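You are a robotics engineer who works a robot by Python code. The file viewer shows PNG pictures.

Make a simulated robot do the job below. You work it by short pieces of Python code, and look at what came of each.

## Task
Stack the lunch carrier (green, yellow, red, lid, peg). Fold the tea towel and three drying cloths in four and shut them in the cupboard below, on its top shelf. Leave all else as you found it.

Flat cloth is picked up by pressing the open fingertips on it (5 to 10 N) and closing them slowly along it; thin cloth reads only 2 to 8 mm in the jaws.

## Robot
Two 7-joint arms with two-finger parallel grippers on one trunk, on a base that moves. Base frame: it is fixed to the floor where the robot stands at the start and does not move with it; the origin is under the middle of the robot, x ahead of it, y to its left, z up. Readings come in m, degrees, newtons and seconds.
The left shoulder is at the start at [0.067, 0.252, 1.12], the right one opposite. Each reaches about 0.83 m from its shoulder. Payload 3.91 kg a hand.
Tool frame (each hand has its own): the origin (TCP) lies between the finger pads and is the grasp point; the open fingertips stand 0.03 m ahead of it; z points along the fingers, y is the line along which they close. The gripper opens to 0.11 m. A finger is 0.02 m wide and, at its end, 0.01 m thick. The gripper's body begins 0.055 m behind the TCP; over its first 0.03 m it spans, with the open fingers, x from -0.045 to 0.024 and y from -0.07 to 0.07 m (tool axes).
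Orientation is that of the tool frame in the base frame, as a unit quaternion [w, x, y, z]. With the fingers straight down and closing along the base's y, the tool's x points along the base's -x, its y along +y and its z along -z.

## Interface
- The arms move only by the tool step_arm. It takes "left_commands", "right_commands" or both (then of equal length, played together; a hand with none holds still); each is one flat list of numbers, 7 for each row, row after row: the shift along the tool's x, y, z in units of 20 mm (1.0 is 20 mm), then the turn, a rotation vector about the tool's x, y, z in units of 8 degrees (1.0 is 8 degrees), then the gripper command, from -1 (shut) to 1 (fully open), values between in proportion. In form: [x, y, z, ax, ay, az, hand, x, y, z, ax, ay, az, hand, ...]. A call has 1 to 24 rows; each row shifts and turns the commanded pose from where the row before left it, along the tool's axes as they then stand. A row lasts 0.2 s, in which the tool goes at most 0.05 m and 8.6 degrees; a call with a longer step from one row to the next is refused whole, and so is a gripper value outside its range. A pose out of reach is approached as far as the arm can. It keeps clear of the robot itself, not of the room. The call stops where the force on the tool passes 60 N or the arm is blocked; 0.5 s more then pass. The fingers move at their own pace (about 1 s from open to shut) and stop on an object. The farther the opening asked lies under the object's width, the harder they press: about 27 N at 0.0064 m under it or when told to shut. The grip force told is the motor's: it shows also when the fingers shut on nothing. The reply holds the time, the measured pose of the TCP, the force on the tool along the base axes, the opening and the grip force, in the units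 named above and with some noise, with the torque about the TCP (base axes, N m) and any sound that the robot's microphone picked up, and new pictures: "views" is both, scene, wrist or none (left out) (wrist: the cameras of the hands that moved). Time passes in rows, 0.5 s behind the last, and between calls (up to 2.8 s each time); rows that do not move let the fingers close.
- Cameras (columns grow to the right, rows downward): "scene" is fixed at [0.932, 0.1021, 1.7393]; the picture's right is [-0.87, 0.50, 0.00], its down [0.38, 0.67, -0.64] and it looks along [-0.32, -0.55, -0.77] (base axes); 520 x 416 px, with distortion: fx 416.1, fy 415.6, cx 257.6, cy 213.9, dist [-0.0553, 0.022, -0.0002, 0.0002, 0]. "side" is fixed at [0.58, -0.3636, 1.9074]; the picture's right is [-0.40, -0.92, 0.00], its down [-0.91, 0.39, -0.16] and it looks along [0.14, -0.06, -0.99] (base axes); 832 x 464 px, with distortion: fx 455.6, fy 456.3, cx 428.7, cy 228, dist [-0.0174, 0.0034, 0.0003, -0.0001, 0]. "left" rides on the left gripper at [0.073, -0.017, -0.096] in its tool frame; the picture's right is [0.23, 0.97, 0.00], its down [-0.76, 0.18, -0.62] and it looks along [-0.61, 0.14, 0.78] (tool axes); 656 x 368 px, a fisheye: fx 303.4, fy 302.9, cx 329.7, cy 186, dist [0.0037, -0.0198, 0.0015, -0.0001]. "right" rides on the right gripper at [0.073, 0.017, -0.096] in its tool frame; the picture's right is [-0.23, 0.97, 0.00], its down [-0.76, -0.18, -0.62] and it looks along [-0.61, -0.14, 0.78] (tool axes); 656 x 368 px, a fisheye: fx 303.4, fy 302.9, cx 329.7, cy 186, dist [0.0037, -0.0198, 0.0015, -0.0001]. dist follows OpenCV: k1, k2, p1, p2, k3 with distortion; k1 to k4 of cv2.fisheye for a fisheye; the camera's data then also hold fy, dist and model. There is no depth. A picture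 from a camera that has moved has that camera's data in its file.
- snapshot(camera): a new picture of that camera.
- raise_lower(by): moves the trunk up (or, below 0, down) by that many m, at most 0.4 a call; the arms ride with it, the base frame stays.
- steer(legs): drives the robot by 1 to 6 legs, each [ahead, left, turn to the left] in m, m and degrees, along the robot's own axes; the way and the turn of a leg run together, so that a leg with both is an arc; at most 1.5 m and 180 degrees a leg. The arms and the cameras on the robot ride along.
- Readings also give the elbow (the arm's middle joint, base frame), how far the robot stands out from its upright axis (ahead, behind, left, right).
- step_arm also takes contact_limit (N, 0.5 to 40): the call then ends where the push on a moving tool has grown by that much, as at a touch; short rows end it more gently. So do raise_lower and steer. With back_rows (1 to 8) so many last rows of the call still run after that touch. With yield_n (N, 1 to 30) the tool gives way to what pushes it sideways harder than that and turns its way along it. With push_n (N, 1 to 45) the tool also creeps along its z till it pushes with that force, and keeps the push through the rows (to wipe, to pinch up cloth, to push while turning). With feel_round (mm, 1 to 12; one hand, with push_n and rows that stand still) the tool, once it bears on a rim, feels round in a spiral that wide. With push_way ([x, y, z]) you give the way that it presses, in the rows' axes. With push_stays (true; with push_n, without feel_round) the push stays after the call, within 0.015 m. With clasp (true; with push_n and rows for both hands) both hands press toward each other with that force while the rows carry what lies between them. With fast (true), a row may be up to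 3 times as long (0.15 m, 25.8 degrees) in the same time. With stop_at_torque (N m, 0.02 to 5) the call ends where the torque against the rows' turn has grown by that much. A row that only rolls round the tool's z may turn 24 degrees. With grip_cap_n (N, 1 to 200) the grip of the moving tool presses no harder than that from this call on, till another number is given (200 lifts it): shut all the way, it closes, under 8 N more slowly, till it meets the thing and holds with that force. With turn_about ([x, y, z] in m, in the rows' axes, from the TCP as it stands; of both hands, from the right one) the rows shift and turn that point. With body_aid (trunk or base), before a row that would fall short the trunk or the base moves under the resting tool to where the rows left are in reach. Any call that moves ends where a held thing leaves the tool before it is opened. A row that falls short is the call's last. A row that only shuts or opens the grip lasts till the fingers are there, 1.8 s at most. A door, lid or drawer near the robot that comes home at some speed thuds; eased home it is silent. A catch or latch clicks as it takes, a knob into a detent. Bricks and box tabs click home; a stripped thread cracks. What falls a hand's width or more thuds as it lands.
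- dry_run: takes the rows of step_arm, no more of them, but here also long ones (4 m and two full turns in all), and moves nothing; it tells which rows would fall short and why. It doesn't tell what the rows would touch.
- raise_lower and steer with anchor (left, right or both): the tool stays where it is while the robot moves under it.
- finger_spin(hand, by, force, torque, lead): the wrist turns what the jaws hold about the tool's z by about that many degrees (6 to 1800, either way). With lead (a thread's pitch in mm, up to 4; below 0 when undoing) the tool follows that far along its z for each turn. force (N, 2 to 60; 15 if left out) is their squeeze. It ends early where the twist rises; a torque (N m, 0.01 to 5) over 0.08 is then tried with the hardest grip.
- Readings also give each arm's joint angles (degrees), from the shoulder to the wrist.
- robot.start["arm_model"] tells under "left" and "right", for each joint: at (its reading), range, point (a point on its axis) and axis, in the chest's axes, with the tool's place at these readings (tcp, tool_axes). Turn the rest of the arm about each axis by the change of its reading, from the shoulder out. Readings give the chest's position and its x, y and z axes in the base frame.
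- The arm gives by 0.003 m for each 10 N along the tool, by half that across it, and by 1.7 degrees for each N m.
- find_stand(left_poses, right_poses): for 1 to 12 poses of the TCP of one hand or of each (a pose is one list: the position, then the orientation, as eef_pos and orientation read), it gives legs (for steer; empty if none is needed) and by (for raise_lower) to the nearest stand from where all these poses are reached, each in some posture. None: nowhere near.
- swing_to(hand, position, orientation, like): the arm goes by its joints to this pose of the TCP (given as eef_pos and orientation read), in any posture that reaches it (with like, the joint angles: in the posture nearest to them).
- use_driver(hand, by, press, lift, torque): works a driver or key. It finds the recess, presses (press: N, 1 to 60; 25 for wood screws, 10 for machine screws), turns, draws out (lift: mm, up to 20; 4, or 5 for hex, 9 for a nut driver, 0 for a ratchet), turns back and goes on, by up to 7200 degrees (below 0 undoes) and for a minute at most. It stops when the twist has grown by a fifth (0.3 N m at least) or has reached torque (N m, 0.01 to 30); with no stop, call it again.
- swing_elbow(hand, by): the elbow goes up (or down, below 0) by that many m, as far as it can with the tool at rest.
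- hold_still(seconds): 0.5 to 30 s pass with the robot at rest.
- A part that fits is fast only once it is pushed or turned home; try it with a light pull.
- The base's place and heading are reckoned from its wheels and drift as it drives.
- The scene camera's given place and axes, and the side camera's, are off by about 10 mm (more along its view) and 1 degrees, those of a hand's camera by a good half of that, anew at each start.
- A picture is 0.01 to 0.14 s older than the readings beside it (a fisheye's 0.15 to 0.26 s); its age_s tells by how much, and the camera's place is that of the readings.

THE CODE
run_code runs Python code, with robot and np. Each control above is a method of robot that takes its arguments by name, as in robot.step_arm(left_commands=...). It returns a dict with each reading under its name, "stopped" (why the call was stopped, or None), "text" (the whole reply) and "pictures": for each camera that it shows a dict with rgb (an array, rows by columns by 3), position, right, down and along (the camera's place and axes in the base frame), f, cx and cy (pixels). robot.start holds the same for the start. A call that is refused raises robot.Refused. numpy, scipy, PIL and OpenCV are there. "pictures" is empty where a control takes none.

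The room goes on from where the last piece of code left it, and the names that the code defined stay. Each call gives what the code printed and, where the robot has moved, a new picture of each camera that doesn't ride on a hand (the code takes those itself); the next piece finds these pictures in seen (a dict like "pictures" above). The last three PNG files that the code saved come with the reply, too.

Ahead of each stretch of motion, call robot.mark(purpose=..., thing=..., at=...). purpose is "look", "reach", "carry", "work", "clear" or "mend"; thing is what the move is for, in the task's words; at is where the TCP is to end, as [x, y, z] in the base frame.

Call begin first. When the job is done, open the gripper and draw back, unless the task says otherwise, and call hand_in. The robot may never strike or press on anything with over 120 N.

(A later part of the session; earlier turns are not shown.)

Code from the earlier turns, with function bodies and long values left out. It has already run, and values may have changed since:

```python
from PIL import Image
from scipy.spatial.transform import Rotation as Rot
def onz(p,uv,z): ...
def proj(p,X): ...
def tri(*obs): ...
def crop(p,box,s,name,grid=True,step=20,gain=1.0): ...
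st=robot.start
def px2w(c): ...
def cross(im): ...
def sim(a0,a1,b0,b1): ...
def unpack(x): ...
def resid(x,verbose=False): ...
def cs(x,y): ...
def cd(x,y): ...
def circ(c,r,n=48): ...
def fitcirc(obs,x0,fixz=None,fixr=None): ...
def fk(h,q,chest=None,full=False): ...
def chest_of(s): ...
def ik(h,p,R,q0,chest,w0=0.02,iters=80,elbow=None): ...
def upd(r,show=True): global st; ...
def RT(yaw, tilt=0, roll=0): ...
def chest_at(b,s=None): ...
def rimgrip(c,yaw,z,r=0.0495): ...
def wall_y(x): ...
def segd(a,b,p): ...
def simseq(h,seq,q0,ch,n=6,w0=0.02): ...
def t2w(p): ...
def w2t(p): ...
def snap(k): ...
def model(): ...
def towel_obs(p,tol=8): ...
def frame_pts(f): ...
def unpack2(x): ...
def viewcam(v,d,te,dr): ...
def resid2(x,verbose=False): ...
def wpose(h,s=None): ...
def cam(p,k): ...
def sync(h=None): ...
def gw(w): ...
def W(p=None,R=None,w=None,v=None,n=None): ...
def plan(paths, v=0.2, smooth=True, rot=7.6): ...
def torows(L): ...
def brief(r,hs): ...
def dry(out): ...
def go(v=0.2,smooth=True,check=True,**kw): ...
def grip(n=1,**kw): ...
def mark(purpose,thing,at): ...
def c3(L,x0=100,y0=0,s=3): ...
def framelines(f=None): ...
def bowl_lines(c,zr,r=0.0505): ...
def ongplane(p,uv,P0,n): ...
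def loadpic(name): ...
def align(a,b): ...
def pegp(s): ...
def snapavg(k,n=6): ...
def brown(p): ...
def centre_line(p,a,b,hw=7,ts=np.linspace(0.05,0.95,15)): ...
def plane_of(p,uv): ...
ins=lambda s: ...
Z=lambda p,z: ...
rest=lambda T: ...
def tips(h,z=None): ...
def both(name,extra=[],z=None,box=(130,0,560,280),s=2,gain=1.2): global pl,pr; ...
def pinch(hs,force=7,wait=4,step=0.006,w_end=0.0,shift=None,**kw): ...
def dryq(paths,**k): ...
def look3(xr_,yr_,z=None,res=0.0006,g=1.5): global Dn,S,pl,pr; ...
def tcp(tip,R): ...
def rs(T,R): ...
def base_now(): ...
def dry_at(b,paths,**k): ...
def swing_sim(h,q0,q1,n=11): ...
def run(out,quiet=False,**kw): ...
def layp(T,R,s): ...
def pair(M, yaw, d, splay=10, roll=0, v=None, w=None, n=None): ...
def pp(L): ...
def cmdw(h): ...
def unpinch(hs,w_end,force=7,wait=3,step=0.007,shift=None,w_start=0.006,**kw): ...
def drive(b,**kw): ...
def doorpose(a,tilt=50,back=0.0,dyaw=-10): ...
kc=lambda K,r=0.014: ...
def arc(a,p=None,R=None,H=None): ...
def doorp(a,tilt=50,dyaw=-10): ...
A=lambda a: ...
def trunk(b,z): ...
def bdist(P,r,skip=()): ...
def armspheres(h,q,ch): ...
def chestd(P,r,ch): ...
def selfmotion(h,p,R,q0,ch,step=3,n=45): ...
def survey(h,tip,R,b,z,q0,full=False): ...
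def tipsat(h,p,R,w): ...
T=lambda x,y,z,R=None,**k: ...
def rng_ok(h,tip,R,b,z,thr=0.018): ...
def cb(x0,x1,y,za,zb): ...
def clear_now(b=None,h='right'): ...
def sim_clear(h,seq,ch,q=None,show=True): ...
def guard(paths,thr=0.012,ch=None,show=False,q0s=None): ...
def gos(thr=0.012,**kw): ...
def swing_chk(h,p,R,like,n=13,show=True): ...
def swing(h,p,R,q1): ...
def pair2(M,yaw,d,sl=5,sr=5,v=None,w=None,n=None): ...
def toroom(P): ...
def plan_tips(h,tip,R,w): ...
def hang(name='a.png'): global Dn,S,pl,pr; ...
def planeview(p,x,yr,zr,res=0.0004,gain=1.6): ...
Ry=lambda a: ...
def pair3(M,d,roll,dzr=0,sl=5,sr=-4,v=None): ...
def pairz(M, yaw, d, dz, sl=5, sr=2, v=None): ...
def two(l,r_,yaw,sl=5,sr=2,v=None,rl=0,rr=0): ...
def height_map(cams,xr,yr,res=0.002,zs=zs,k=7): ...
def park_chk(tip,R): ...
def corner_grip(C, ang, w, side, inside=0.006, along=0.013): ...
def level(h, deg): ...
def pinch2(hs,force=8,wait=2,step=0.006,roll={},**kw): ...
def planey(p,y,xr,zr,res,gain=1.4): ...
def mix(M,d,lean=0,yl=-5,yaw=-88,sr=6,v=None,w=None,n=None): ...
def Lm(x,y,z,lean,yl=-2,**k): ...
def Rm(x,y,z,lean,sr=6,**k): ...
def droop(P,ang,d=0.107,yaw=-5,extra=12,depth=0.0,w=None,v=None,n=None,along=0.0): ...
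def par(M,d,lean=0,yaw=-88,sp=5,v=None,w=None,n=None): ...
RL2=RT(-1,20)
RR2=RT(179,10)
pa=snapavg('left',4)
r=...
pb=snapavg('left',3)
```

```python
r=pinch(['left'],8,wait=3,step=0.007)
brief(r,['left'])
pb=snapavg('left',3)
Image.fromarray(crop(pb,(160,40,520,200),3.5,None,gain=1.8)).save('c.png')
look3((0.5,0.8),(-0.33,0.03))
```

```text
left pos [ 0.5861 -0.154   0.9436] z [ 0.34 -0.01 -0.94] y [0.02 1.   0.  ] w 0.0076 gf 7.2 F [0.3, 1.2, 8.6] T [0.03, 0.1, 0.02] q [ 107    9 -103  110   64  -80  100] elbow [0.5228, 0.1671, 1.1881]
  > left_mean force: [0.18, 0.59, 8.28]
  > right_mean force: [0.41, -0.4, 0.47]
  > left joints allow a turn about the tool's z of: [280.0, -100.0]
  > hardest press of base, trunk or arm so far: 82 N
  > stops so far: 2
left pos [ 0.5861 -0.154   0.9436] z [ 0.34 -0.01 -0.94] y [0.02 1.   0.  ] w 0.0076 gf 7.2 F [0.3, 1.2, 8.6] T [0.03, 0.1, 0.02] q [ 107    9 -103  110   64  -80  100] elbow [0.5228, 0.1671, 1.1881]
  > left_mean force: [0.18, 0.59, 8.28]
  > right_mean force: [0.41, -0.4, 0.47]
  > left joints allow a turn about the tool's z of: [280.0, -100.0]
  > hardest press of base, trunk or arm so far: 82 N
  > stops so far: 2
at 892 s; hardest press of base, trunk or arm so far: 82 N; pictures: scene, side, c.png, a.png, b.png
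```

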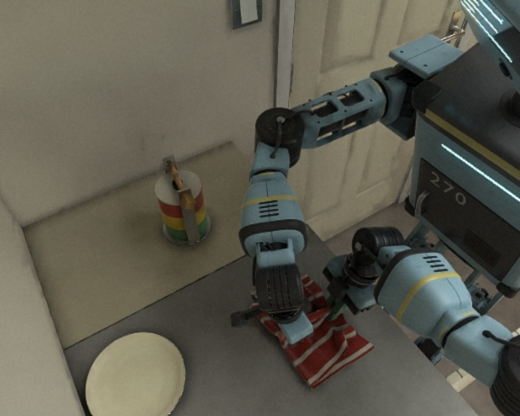

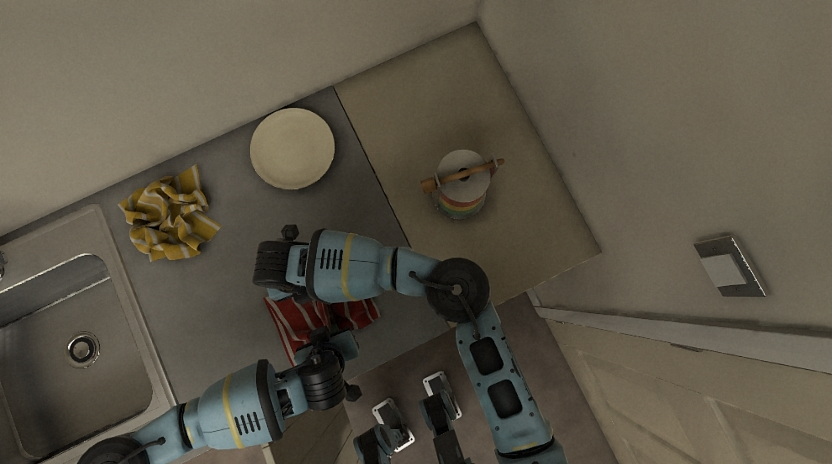

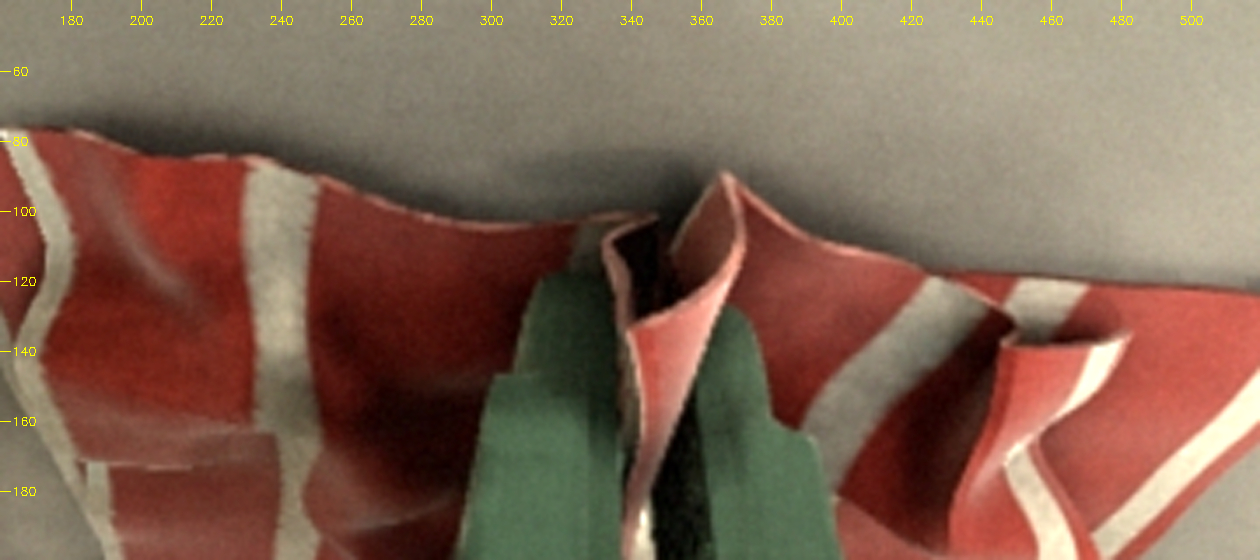

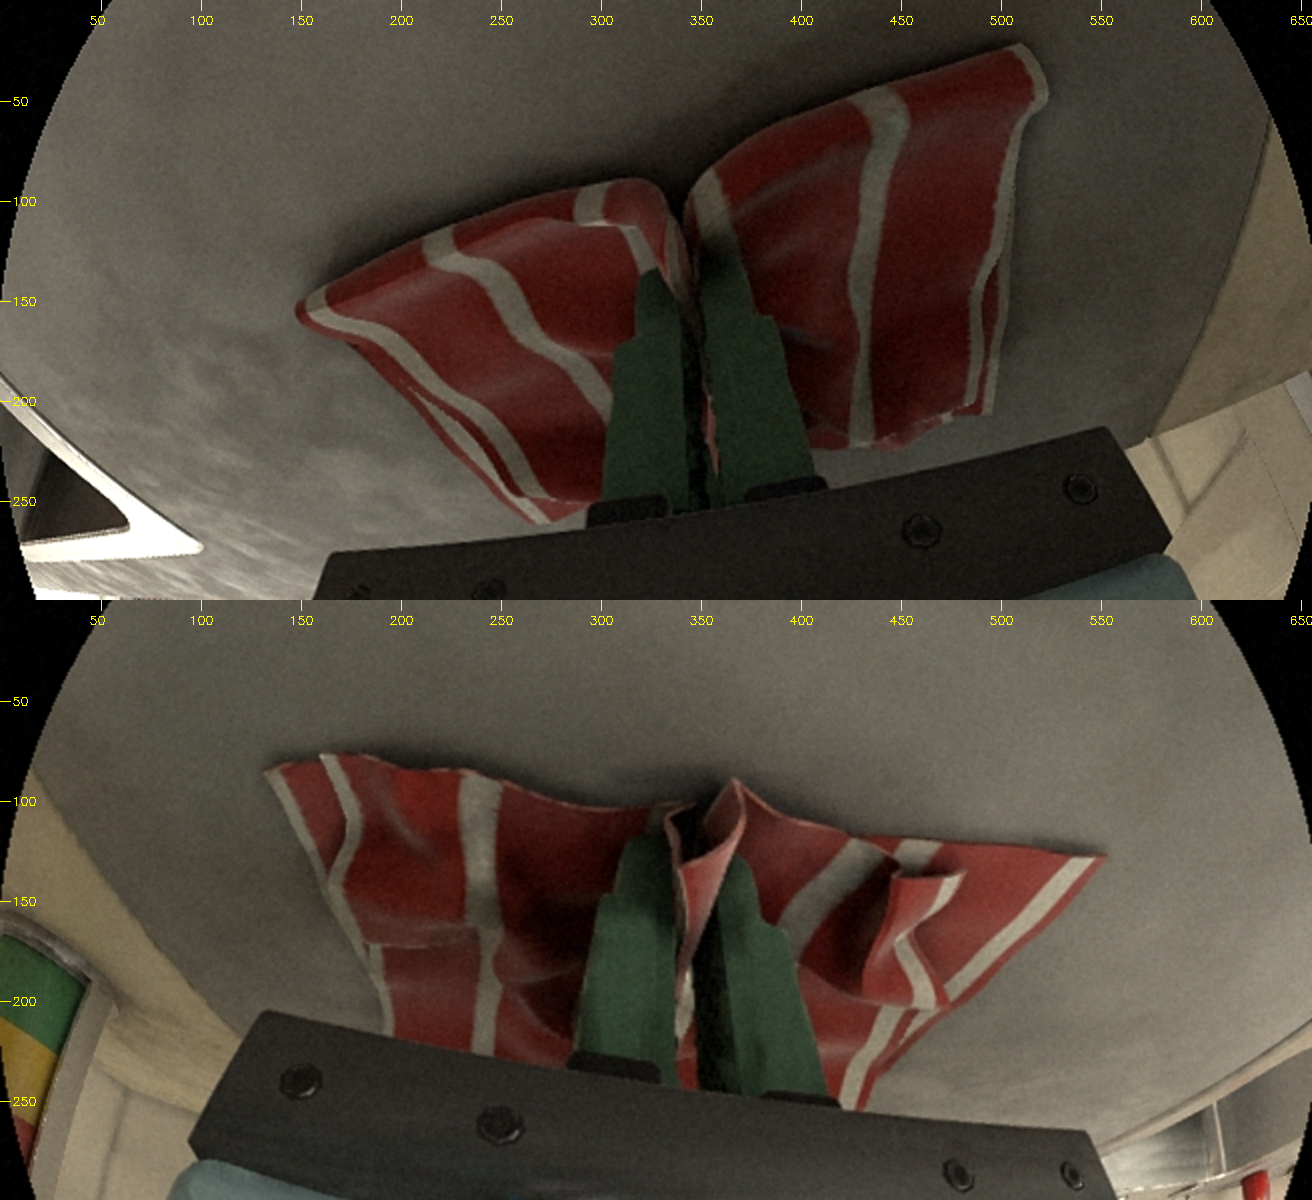

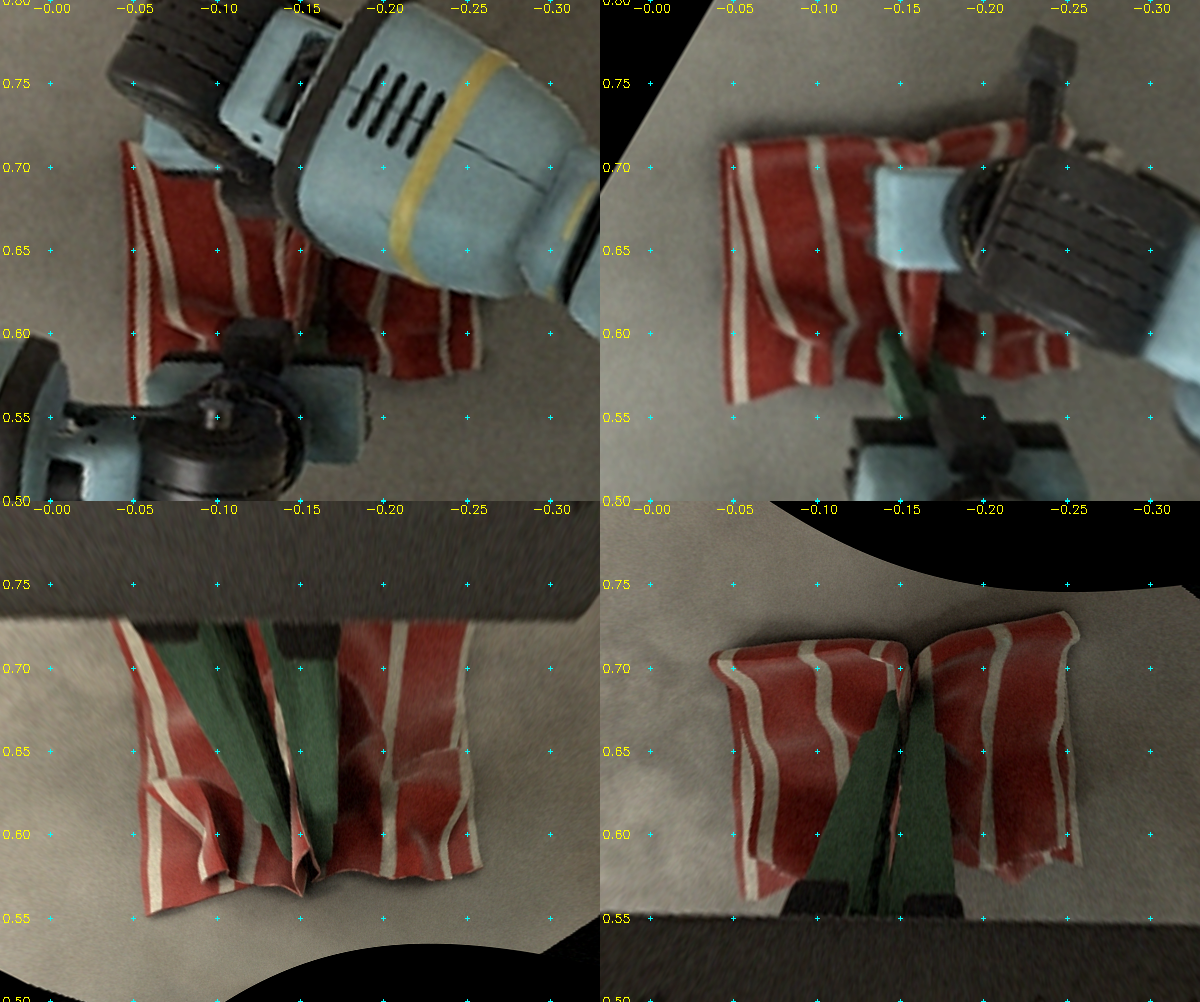

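```python
mark('work','red drying cloth',tcp((0.596,-0.1545,0.945),RL2))
r=gos(left=[T(0.596,-0.1545,0.916,RL2,n=2),T(0.596,-0.1545,0.945,RL2)],right=[T(0.69,-0.155,0.931,RR2),T(0.69,-0.155,0.956,RR2)],v=0.05)
pb=snapavg('left',3)
Image.fromarray(crop(pb,(160,20,520,200),3.5,None,gain=1.8)).save('c.png')
look3((0.5,0.8),(-0.33,0.03))
```

```text
clearance 0.075 left0counter14
left pos [ 0.5844 -0.154   0.9736] z [ 0.34 -0.   -0.94] y [0.02 1.   0.  ] w 0.0041 gf 27.3 F [0.6, 0.1, 0.4] T [-0.02, 0.11, 0.0] q [ 109   10 -100  111   67  -83   99] elbow [0.523, 0.1701, 1.2041]
right pos [ 0.6961 -0.1557  0.9863] z [-0.18  0.   -0.98] y [-0.02 -1.   -0.  ] w 0.0036 gf 26.5 F [0.5, -0.4, 0.5] T [0.04, 0.06, 0.02] q [ 109   13  -96   73  101  -88 -114] elbow [0.573, -0.402, 1.205]
  > left joints allow a turn about the tool's z of: [280.0, -90.0]
  > right joints allow a turn about the tool's z of: [300.0, -50.0]
  > hardest press of base, trunk or arm so far: 82 N
  > stops so far: 2
at 893 s; hardest press of base, trunk or arm so far: 82 N; pictures: scene, side, c.png, a.png, b.png
```

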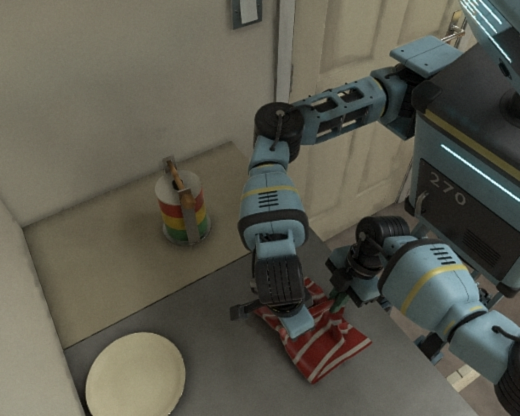

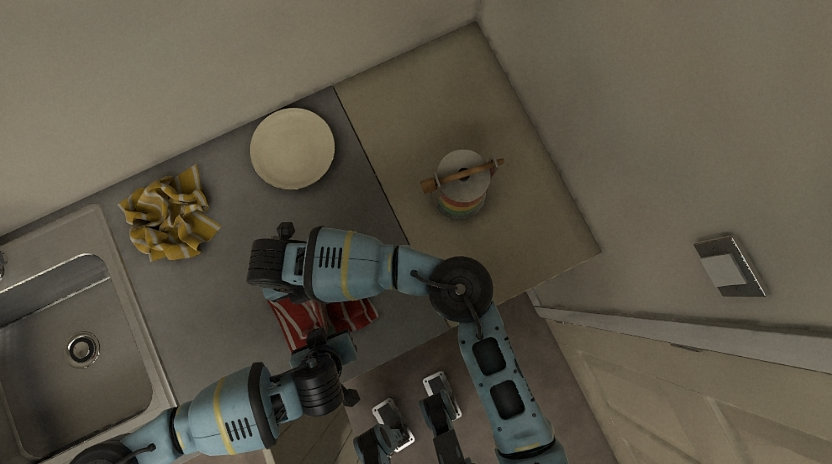

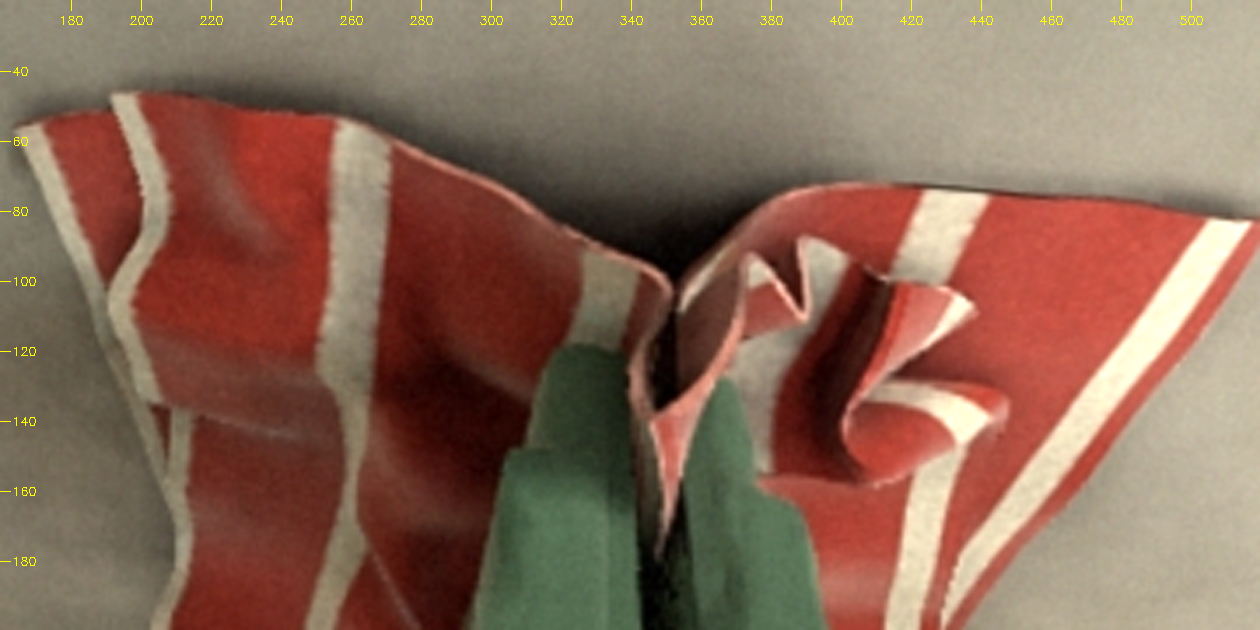

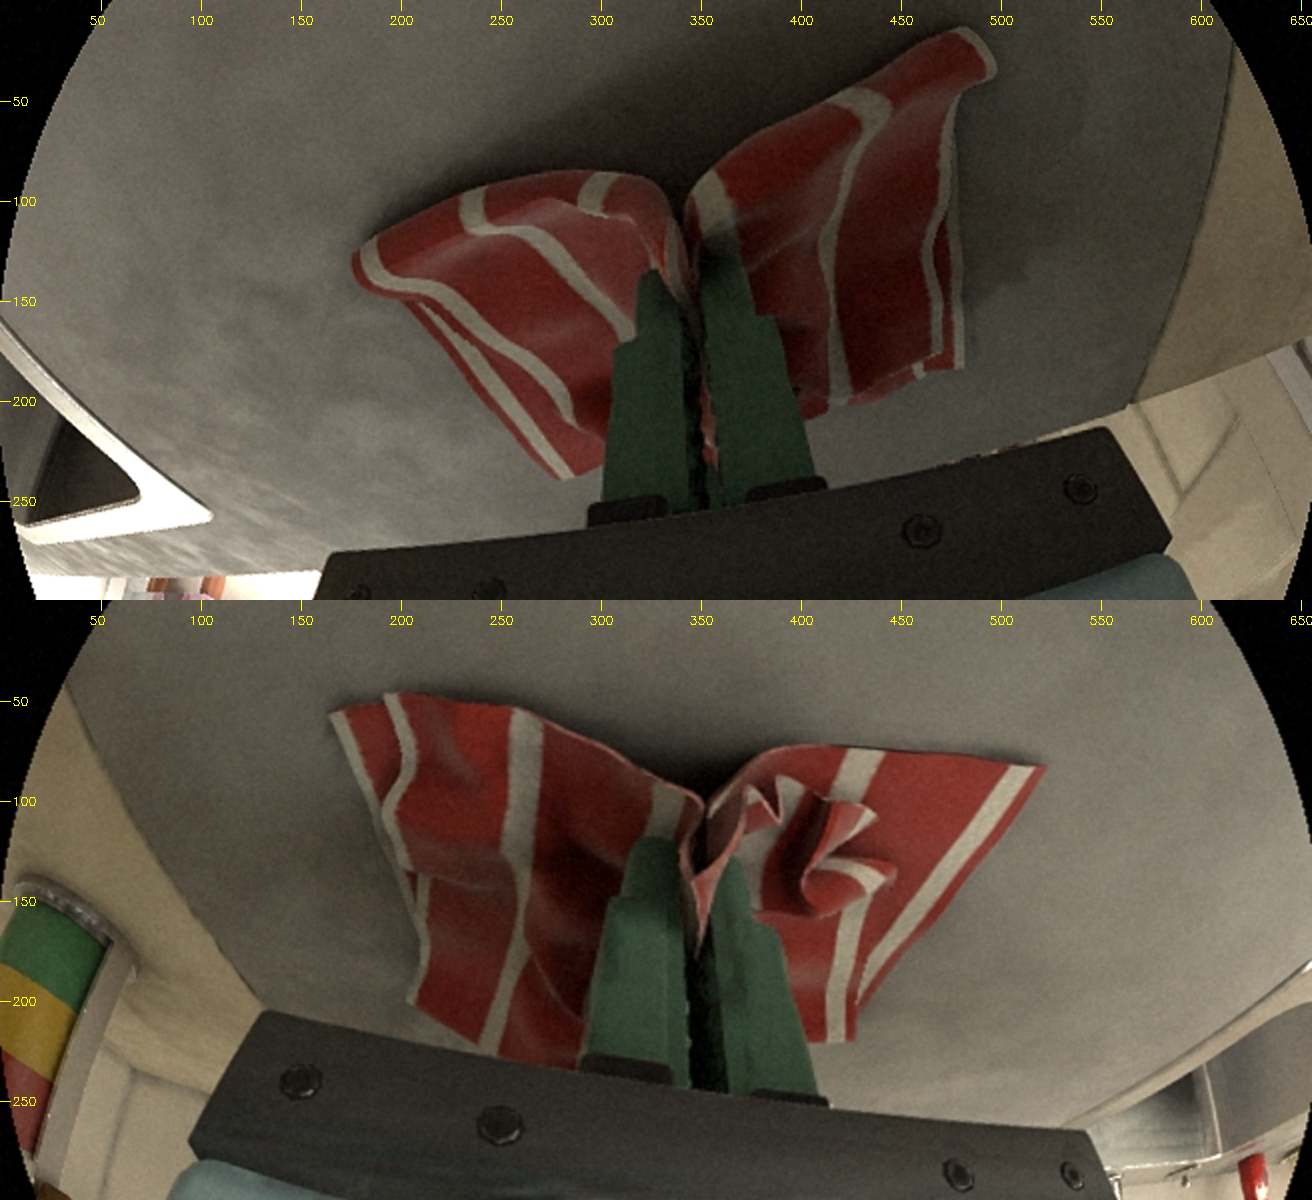

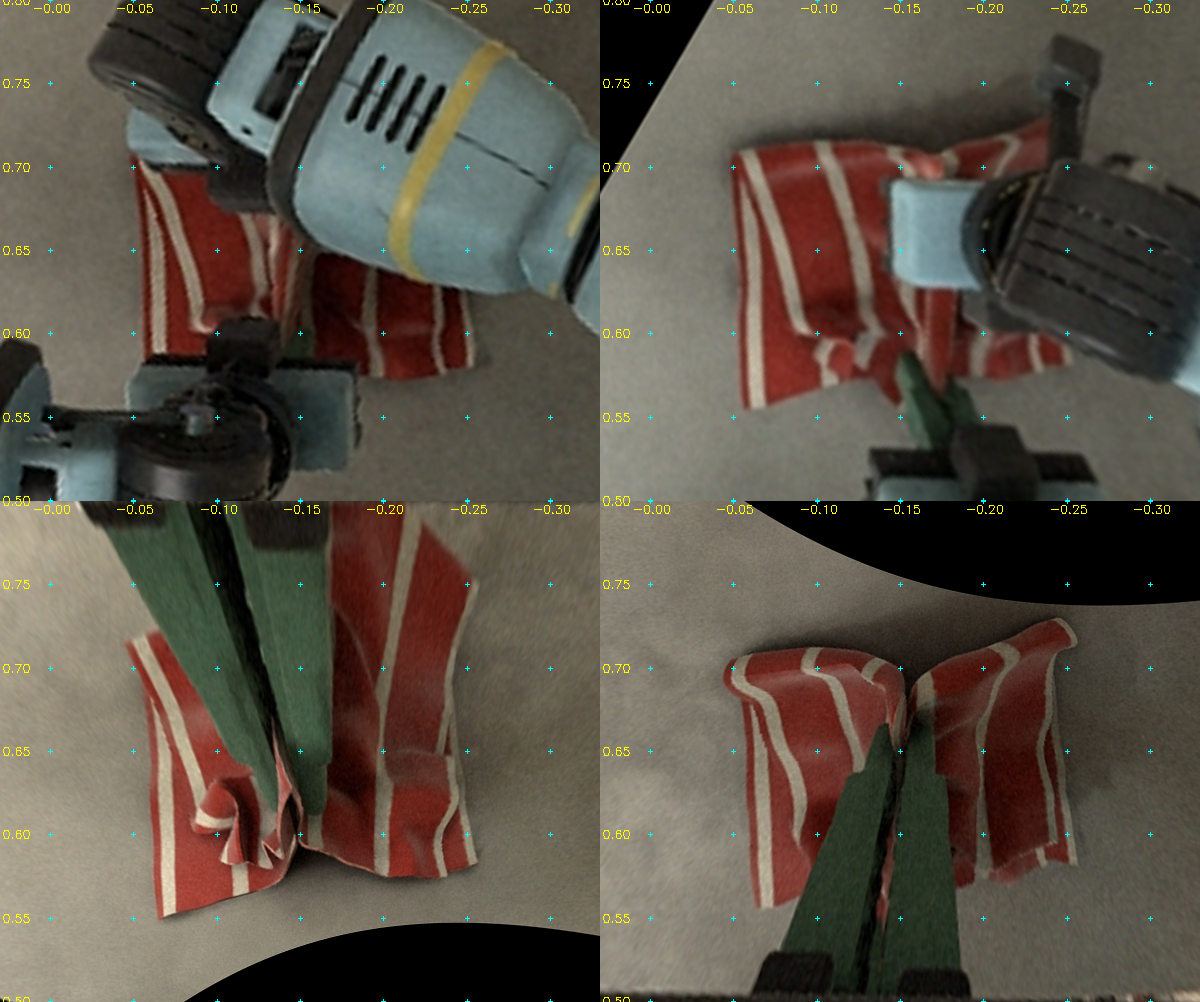

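```python
def pr3(M,yaw,lean=0,d=0.095,sl=19,sr=11,dz=0.012,v=None,w=None,n=None):
    e=np.array([np.cos(np.radians(yaw)),np.sin(np.radians(yaw)),0]); Q=Rot.from_rotvec(np.radians(lean)*e).as_matrix()
    RL=Q@RT(yaw,sl); RR=Q@RT(yaw+180,sr); M=np.array(M,float); up=Q@np.array([0,0,dz/2])
    return W(tcp(M-d/2*e-up,RL),RL,w,v,n),W(tcp(M+d/2*e+up,RR),RR,w,v,n)
P1=[pr3((0.643,-0.155,1.04),-1,0,v=0.1),pr3((0.57,-0.15,1.06),-45,-5),pr3((0.475,-0.14,1.05),-86,-12)]
P2=[pr3((0.455,-0.14,1.02),-86,-15),pr3((0.455,-0.14,0.95),-86,-20),pr3((0.50,-0.14,0.942),-86,-28),pr3((0.58,-0.14,0.936),-86,-30),pr3((0.635,-0.14,0.93),-86,-30)]
PP=pp(P1+P2)
print(dryq(PP))
print(guard(PP,-1,show=True))
```

```text
every row is in reach
   left 0 [ 0.586 -0.154  1.062] min 0.134 counter14 [117   7 -91 108  79 -89  95] elbow [0.52 0.16 1.25] err 0.000
   left 1 [ 0.531 -0.108  1.082] min 0.201 counter13 [114  25 -85 124  87 -77  52] elbow [0.49 0.25 1.24] err 0.000
   left 2 [ 0.476 -0.083  1.072] min 0.195 counter13 [108  31 -81 126 104 -77   6] elbow [0.48 0.29 1.21] err 0.000
   left 3 [ 0.457 -0.082  1.042] min 0.161 counter13 [104  32 -84 129 102 -75   7] elbow [0.48 0.29 1.19] err 0.000
   left 4 [ 0.459 -0.082  0.971] min 0.085 counter13 [ 96  32 -89 124  97 -72   1] elbow [0.47 0.29 1.14] err 0.000
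   left 5 [ 0.506 -0.082  0.962] min 0.067 counter13 [ 94  29 -88 109 107 -76 -11] elbow [0.48 0.27 1.13] err 0.000
   left 6 [ 0.587 -0.082  0.955] min 0.058 counter13 [ 95  22 -87  87 112 -83 -24] elbow [0.49 0.24 1.13] err 0.000
   left 7 [ 0.642 -0.082  0.949] min 0.052 counter13 [ 95  15 -86  70 113 -88 -33] elbow [0.51 0.2  1.13] err 0.000
   right 0 [ 0.696 -0.156  1.075] min 0.110 carrier4 [ 116   15  -92   74  107  -96 -115] elbow [ 0.57 -0.42  1.25] err 0.000
   right 1 [ 0.61  -0.185  1.095] min 0.132 carrier4 [123  28 -96 100 115 -87 -58] elbow [ 0.55 -0.49  1.28] err 0.000
   right 2 [ 0.486 -0.193  1.085] min 0.140 frame4 [ 130   35 -101  128  118  -70   -1] elbow [ 0.52 -0.53  1.31] err 0.000
   right 3 [ 0.468 -0.192  1.054] min 0.142 frame4 [ 127   35 -104  130  115  -67    1] elbow [ 0.53 -0.53  1.29] err 0.000
   right 4 [ 0.471 -0.192  0.983] min 0.099 counter14 [ 118   33 -110  126  110  -63   -3] elbow [ 0.54 -0.52  1.25] err 0.000
   right 5 [ 0.52  -0.192  0.973] min 0.080 counter14 [ 114   32 -108  111  120  -70  -17] elbow [ 0.55 -0.51  1.22] err 0.000
   right 6 [ 0.601 -0.192  0.967] min 0.070 counter14 [ 111   27 -107   90  124  -79  -31] elbow [ 0.56 -0.48  1.21] err 0.000
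   right 7 [ 0.656 -0.192  0.961] min 0.064 counter14 [ 109   22 -106   74  126  -85  -39] elbow [ 0.57 -0.45  1.2 ] err 0.000
(np.float64(0.05169366567379977), 'left7counter13')
at 893 s; hardest press of base, trunk or arm so far: 82 N; pictures: scene, side
```

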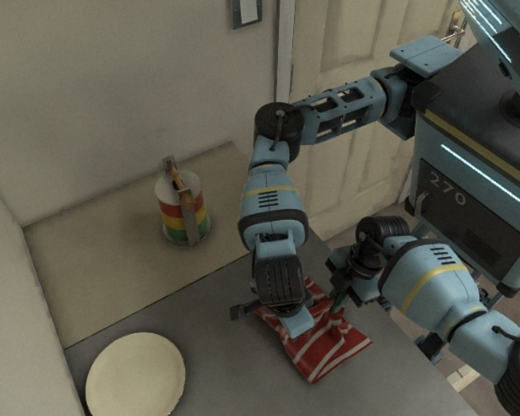

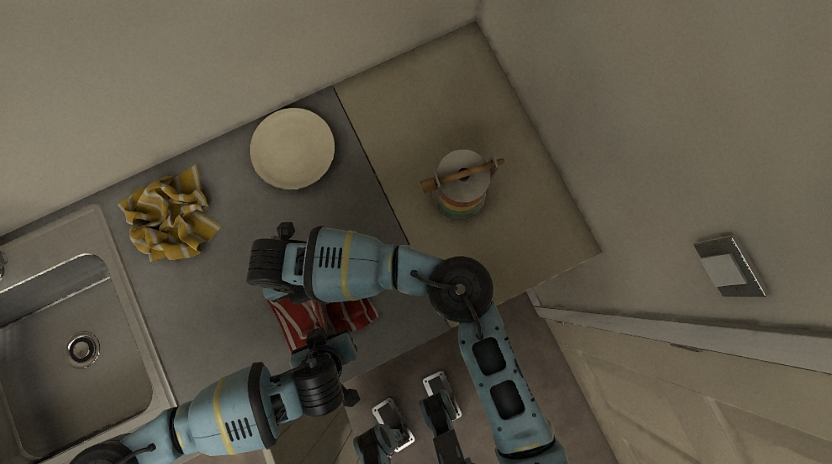

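```python
mark('work','red drying cloth',(0.475,-0.14,1.08))
r=gos(**pp(P1),v=0.14)
pr=snap('right'); pl=snap('left'); Dn=snap('side'); S=snap('scene')
Image.fromarray(np.vstack([crop(pr,(0,0,656,300),2,None,step=50,gain=1.3),crop(pl,(0,0,656,300),2,None,step=50,gain=1.3)])).save('a.png')
u=proj(S,np.array([[0.475,-0.14,1.0]]))[0].astype(int); u2=proj(Dn,np.array([[0.475,-0.14,1.0]]))[0].astype(int)
Image.fromarray(np.hstack([crop(S,(u[0]-60,u[1]-60,u[0]+60,u[1]+60),5,None,gain=1.8),crop(Dn,(u2[0]-60,u2[1]-60,u2[0]+60,u2[1]+60),5,None,gain=1.8)])).save('b.png')
```

```text
clearance 0.110 right0carrier4
left pos [ 0.4758 -0.0823  1.0732] z [-0.18 -0.34 -0.92] y [ 0.97  0.07 -0.22] w 0.0041 gf 26.7 F [0.3, -1.4, -1.0] T [0.12, 0.04, 0.02] q [107  35 -80 128 106 -78   4] elbow [0.4681, 0.304, 1.204]
right pos [ 0.4878 -0.1926  1.0857] z [-0.22  0.18 -0.96] y [-0.97 -0.07  0.21] w 0.0036 gf 27.0 F [0.3, 0.4, 0.8] T [-0.05, 0.01, 0.07] q [128  32 -98 126 117 -71   1] elbow [0.534, -0.513, 1.302]
  > left joints allow a turn about the tool's z of: [180.0, -210.0]
  > right joints allow a turn about the tool's z of: [210.0, -180.0]
  > hardest press of base, trunk or arm so far: 82 N
  > stops so far: 2
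at 898 s; hardest press of base, trunk or arm so far: 82 N; pictures: scene, side, a.png, b.png
```

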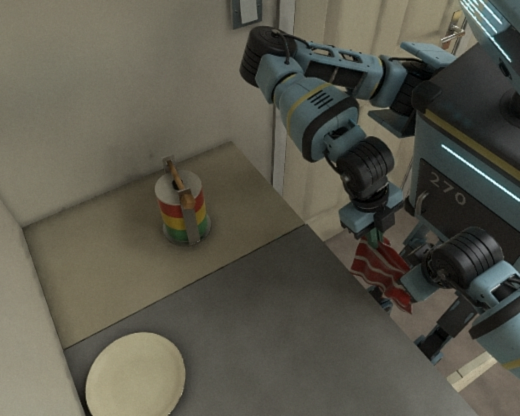

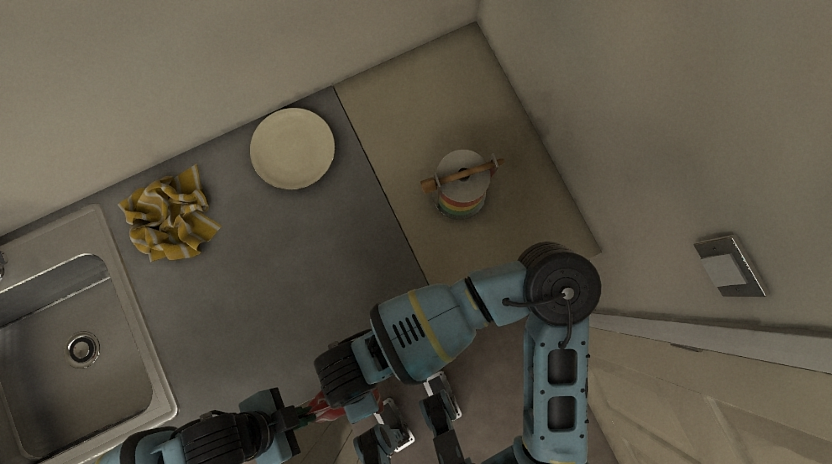

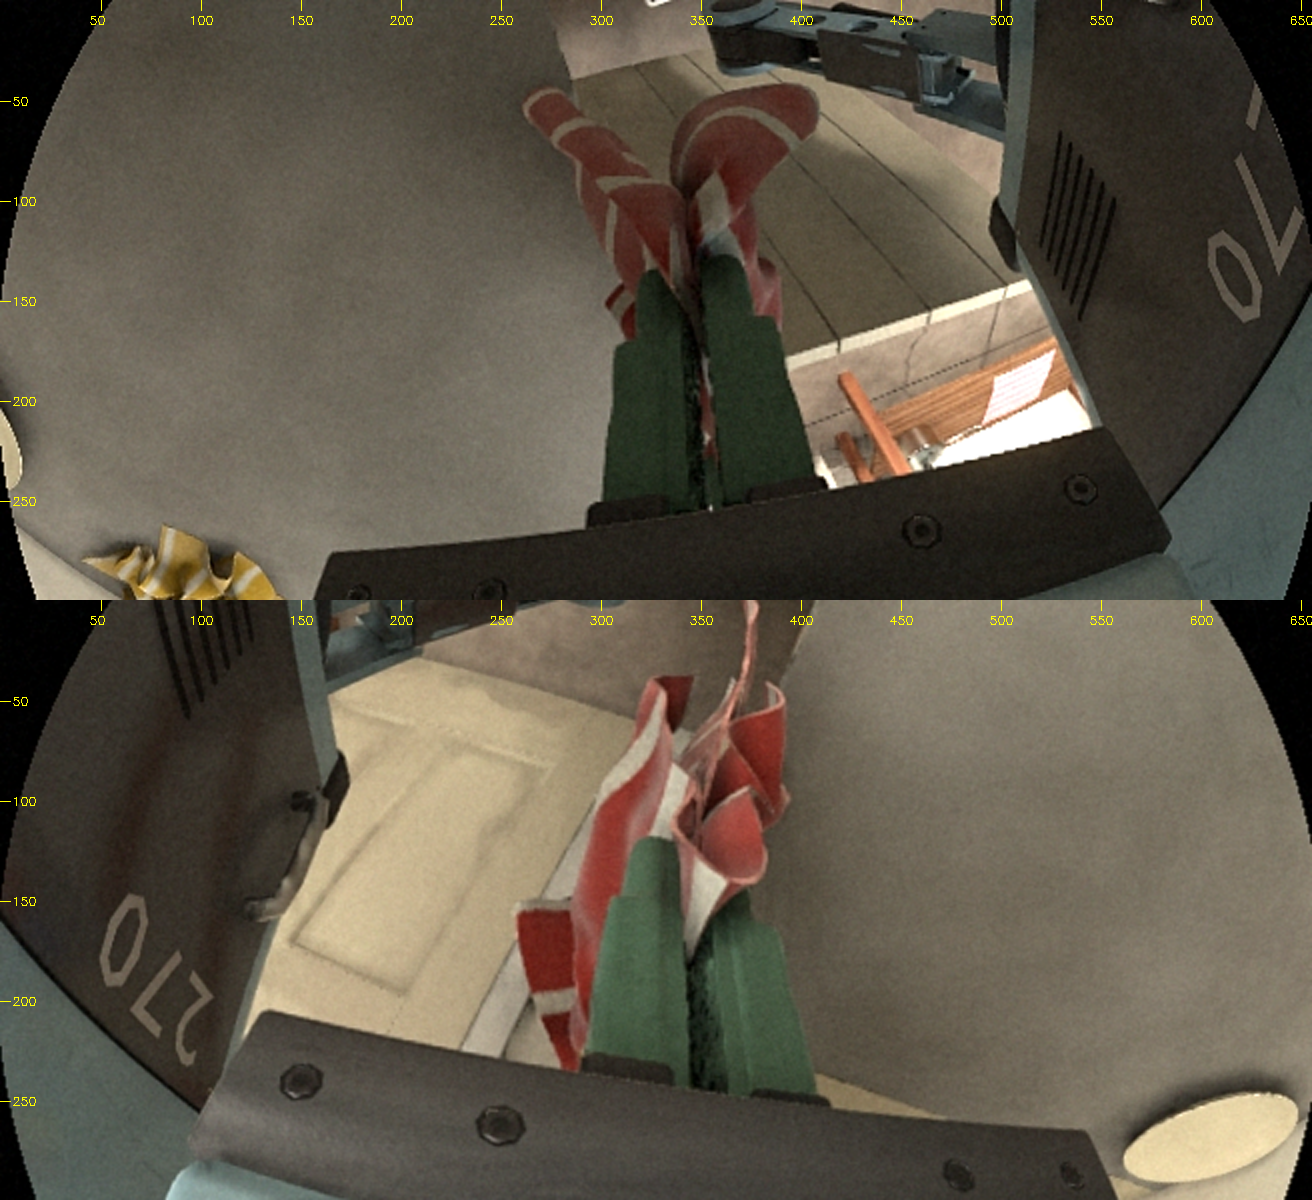

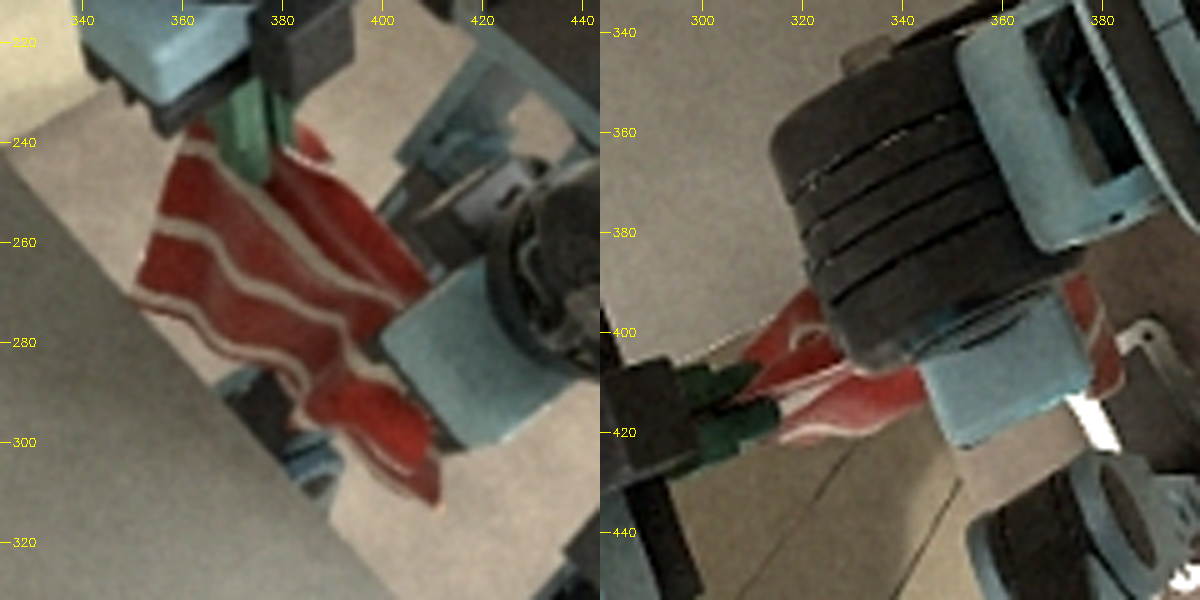

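```python
print(tri((pr,(270,46)),(S,(351,270))))
print(tri((pl,(375,0)),(S,(411,313))))
print(tri((pl,(388,45)),(S,(407,305))))
print(onz(pr,(285,37),0.908),onz(pl,(398,20),0.908), onz(S,(351,275),0.908))
print(chest_of(st)[0], st['stands out'] if 'stands out' in st else [ (k,v) for k,v in st.items() if 'stand' in k])
```

```text
(array([ 0.5001, -0.2044,  0.9409]), [0.0014, 0.0014])
(array([ 0.4563, -0.0594,  0.9429]), [0.0017, 0.0017])
(array([ 0.4752, -0.0672,  0.984 ]), [0.0015, 0.0015])
[ 0.4866 -0.1979  0.908 ] [ 0.4775 -0.082   0.908 ] [ 0.4897 -0.2064  0.908 ]
[ 0.1972 -0.139   1.2129] [0.42, 0.28, 0.48, 0.47]
at 898 s; hardest press of base, trunk or arm so far: 82 N; pictures: none, as the robot has not moved
```

```python
P2=[pr3((0.447,-0.14,1.04),-86,-18),pr3((0.446,-0.14,0.957),-86,-21),pr3((0.50,-0.14,0.943),-86,-28,v=0.09),pr3((0.58,-0.14,0.936),-86,-30,v=0.09),pr3((0.64,-0.14,0.928),-86,-30,v=0.08)]
print(dryq(pp(P2)))
mark('work','red drying cloth',(0.655,-0.14,0.955))
r=gos(**pp(P2),v=0.12)
look3((0.47,0.77),(-0.31,0.05))
```

```text
every row is in reach
clearance 0.050 left4counter13
left pos [ 0.6458 -0.0815  0.9473] z [-0.45 -0.36 -0.82] y [ 0.86  0.06 -0.5 ] w 0.0041 gf 27.0 F [0.4, -1.0, -1.6] T [0.02, 0.11, -0.06] q [ 94  18 -85  71 112 -88 -34] elbow [0.5019, 0.2149, 1.129]
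right pos [ 0.662  -0.1925  0.9596] z [-0.5   0.15 -0.85] y [-0.87 -0.06  0.5 ] w 0.0036 gf 27.4 F [0.9, 1.2, 2.1] T [-0.14, -0.08, 0.11] q [ 107   19 -102   72  123  -87  -38] elbow [0.568, -0.439, 1.191]
  > left joints allow a turn about the tool's z of: [140.0, -230.0]
  > right joints allow a turn about the tool's z of: [230.0, -140.0]
  > hardest press of base, trunk or arm so far: 82 N
  > stops so far: 2
at 904 s; hardest press of base, trunk or arm so far: 82 N; pictures: scene, side, a.png, b.png
```

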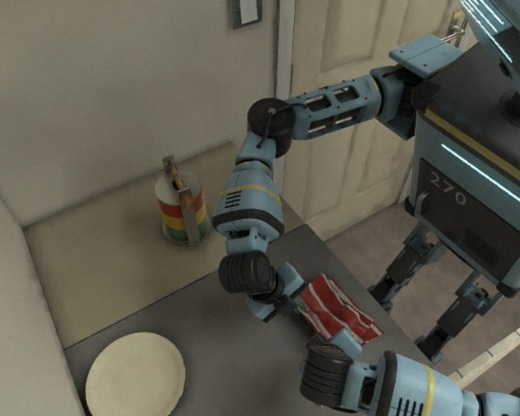

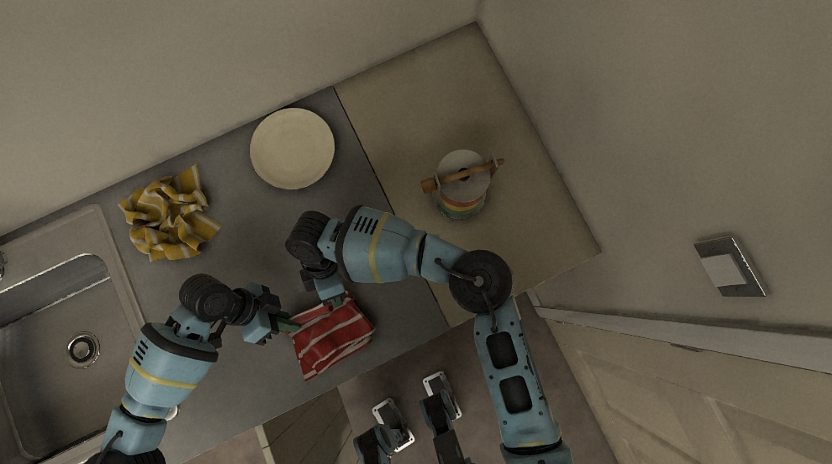

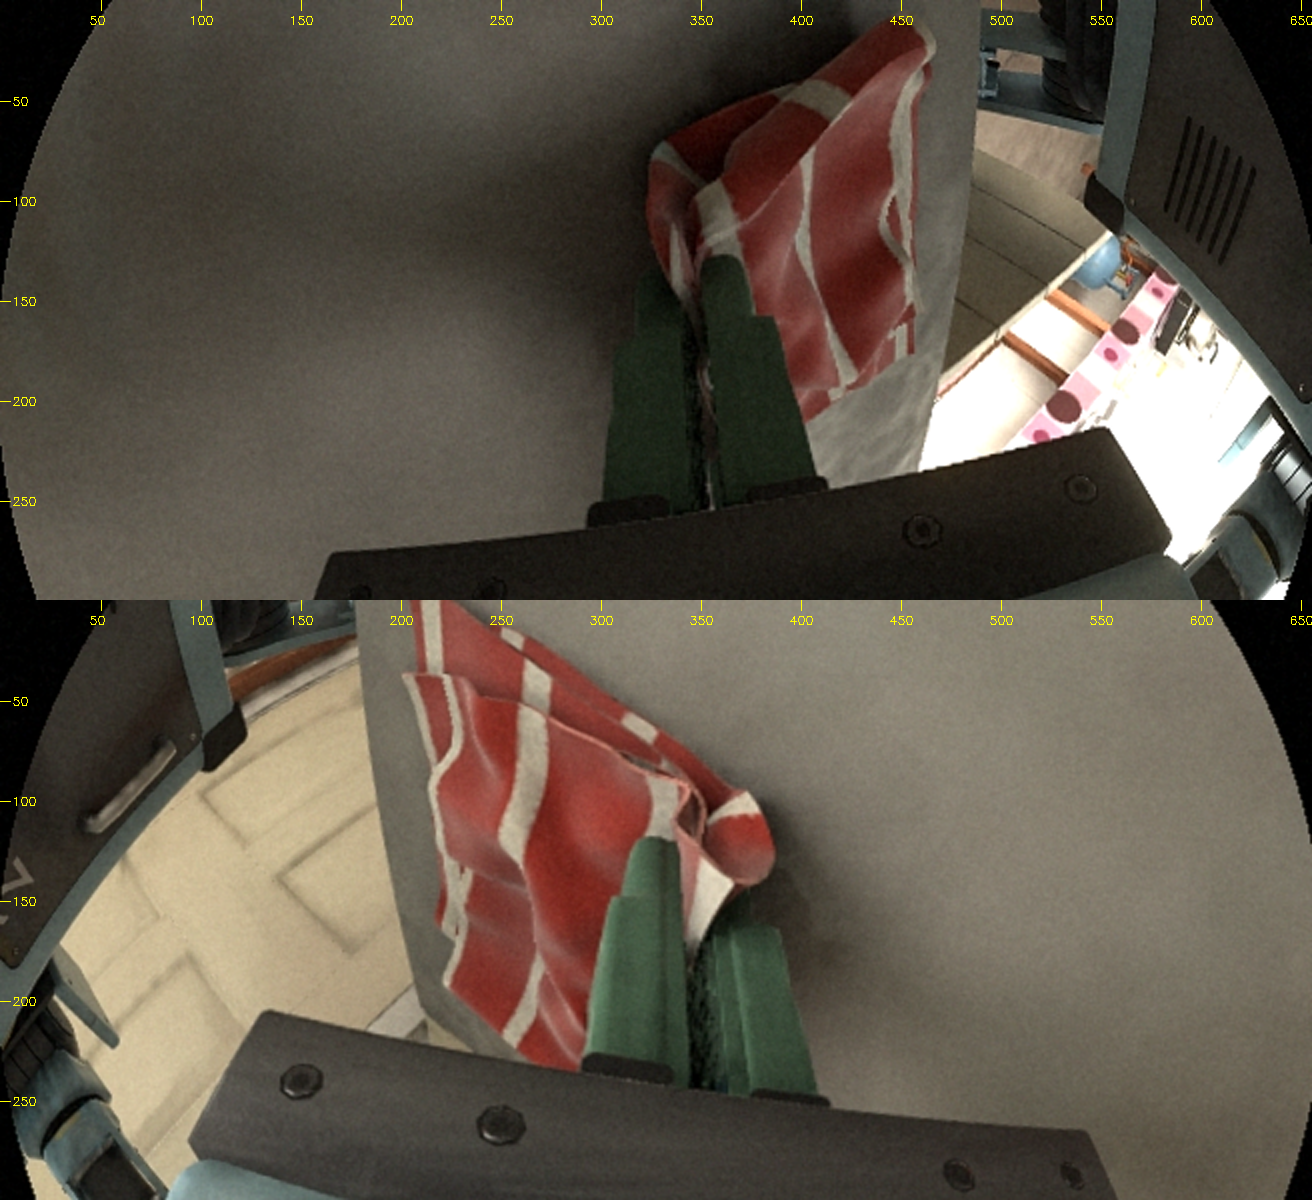

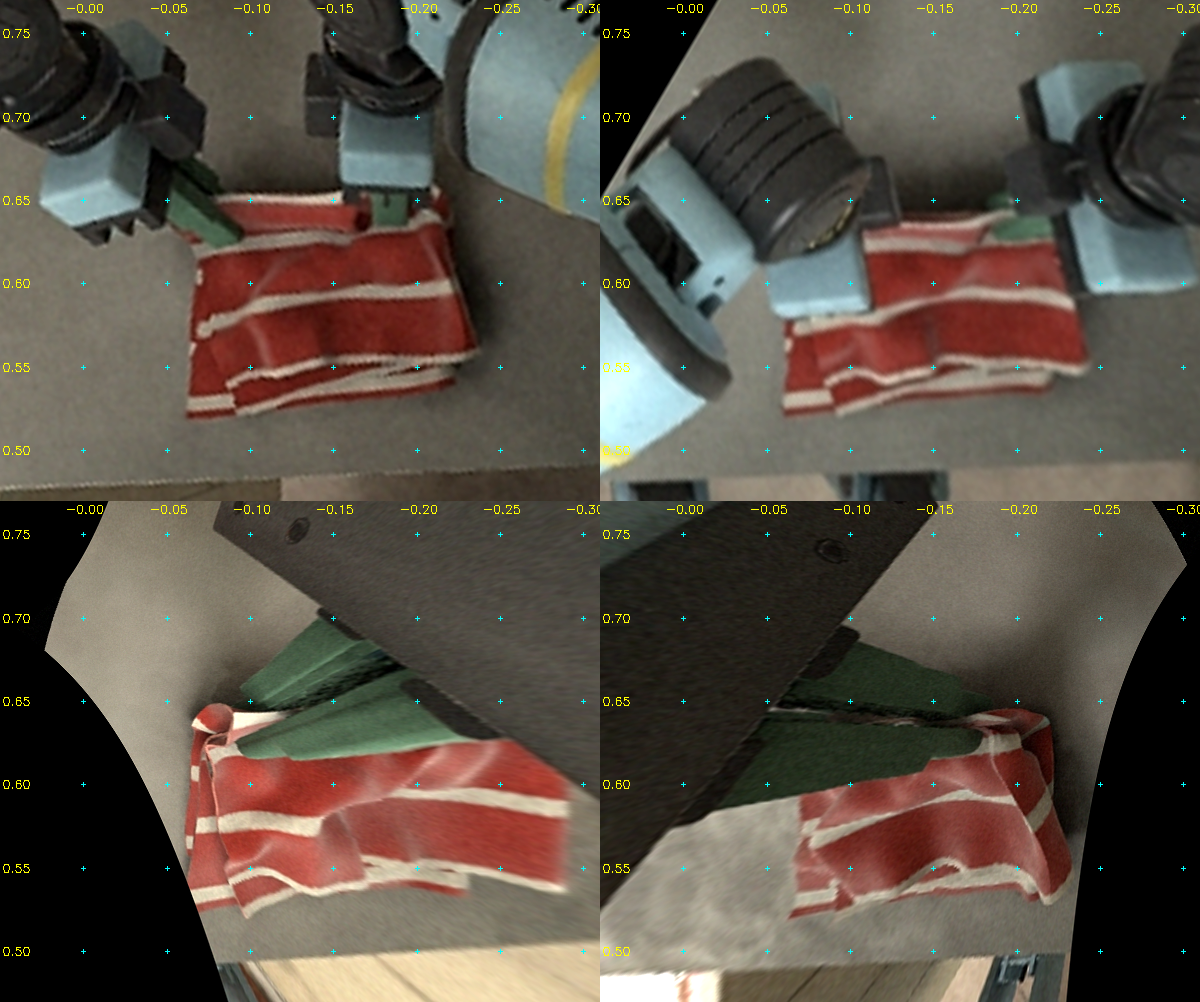

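```python
P3=[pr3((0.645,-0.14,0.931),-86,-30,w=0.024,n=3,dz=0.008),pr3((0.675,-0.138,0.929),-86,-30,w=0.024,dz=0.004,v=0.06),pr3((0.70,-0.136,0.929),-86,-28,w=0.024,dz=0.003,v=0.06),pr3((0.715,-0.135,0.97),-86,-18,w=0.03,d=0.11,dz=0.0)]
print(dryq(pp(P3)))
mark('clear','red drying cloth',(0.725,-0.135,1.0))
r=gos(**pp(P3),v=0.12)
look3((0.47,0.77),(-0.31,0.05))
```

```text
every row is in reach
clearance 0.051 left0counter13
left pos [ 0.7184 -0.0694  0.9971] z [-0.27 -0.34 -0.9 ] y [ 0.95  0.07 -0.31] w 0.03 gf 0.1 F [0.2, -1.2, -1.1] T [0.1, 0.07, -0.03] q [102  14 -85  61 109 -88 -42] elbow [0.515, 0.196, 1.1709]
right pos [ 0.7294 -0.1949  0.9992] z [-0.32  0.17 -0.93] y [-0.95 -0.06  0.31] w 0.0305 gf 0.0 F [0.3, 0.4, 1.1] T [-0.09, -0.01, 0.04] q [ 112   16 -102   63  119  -86  -44] elbow [0.571, -0.4231, 1.2201]
  > left joints allow a turn about the tool's z of: [130.0, -220.0]
  > right joints allow a turn about the tool's z of: [230.0, -130.0]
  > hardest press of base, trunk or arm so far: 82 N
  > stops so far: 2
at 908 s; hardest press of base, trunk or arm so far: 82 N; pictures: scene, side, a.png, b.png
```

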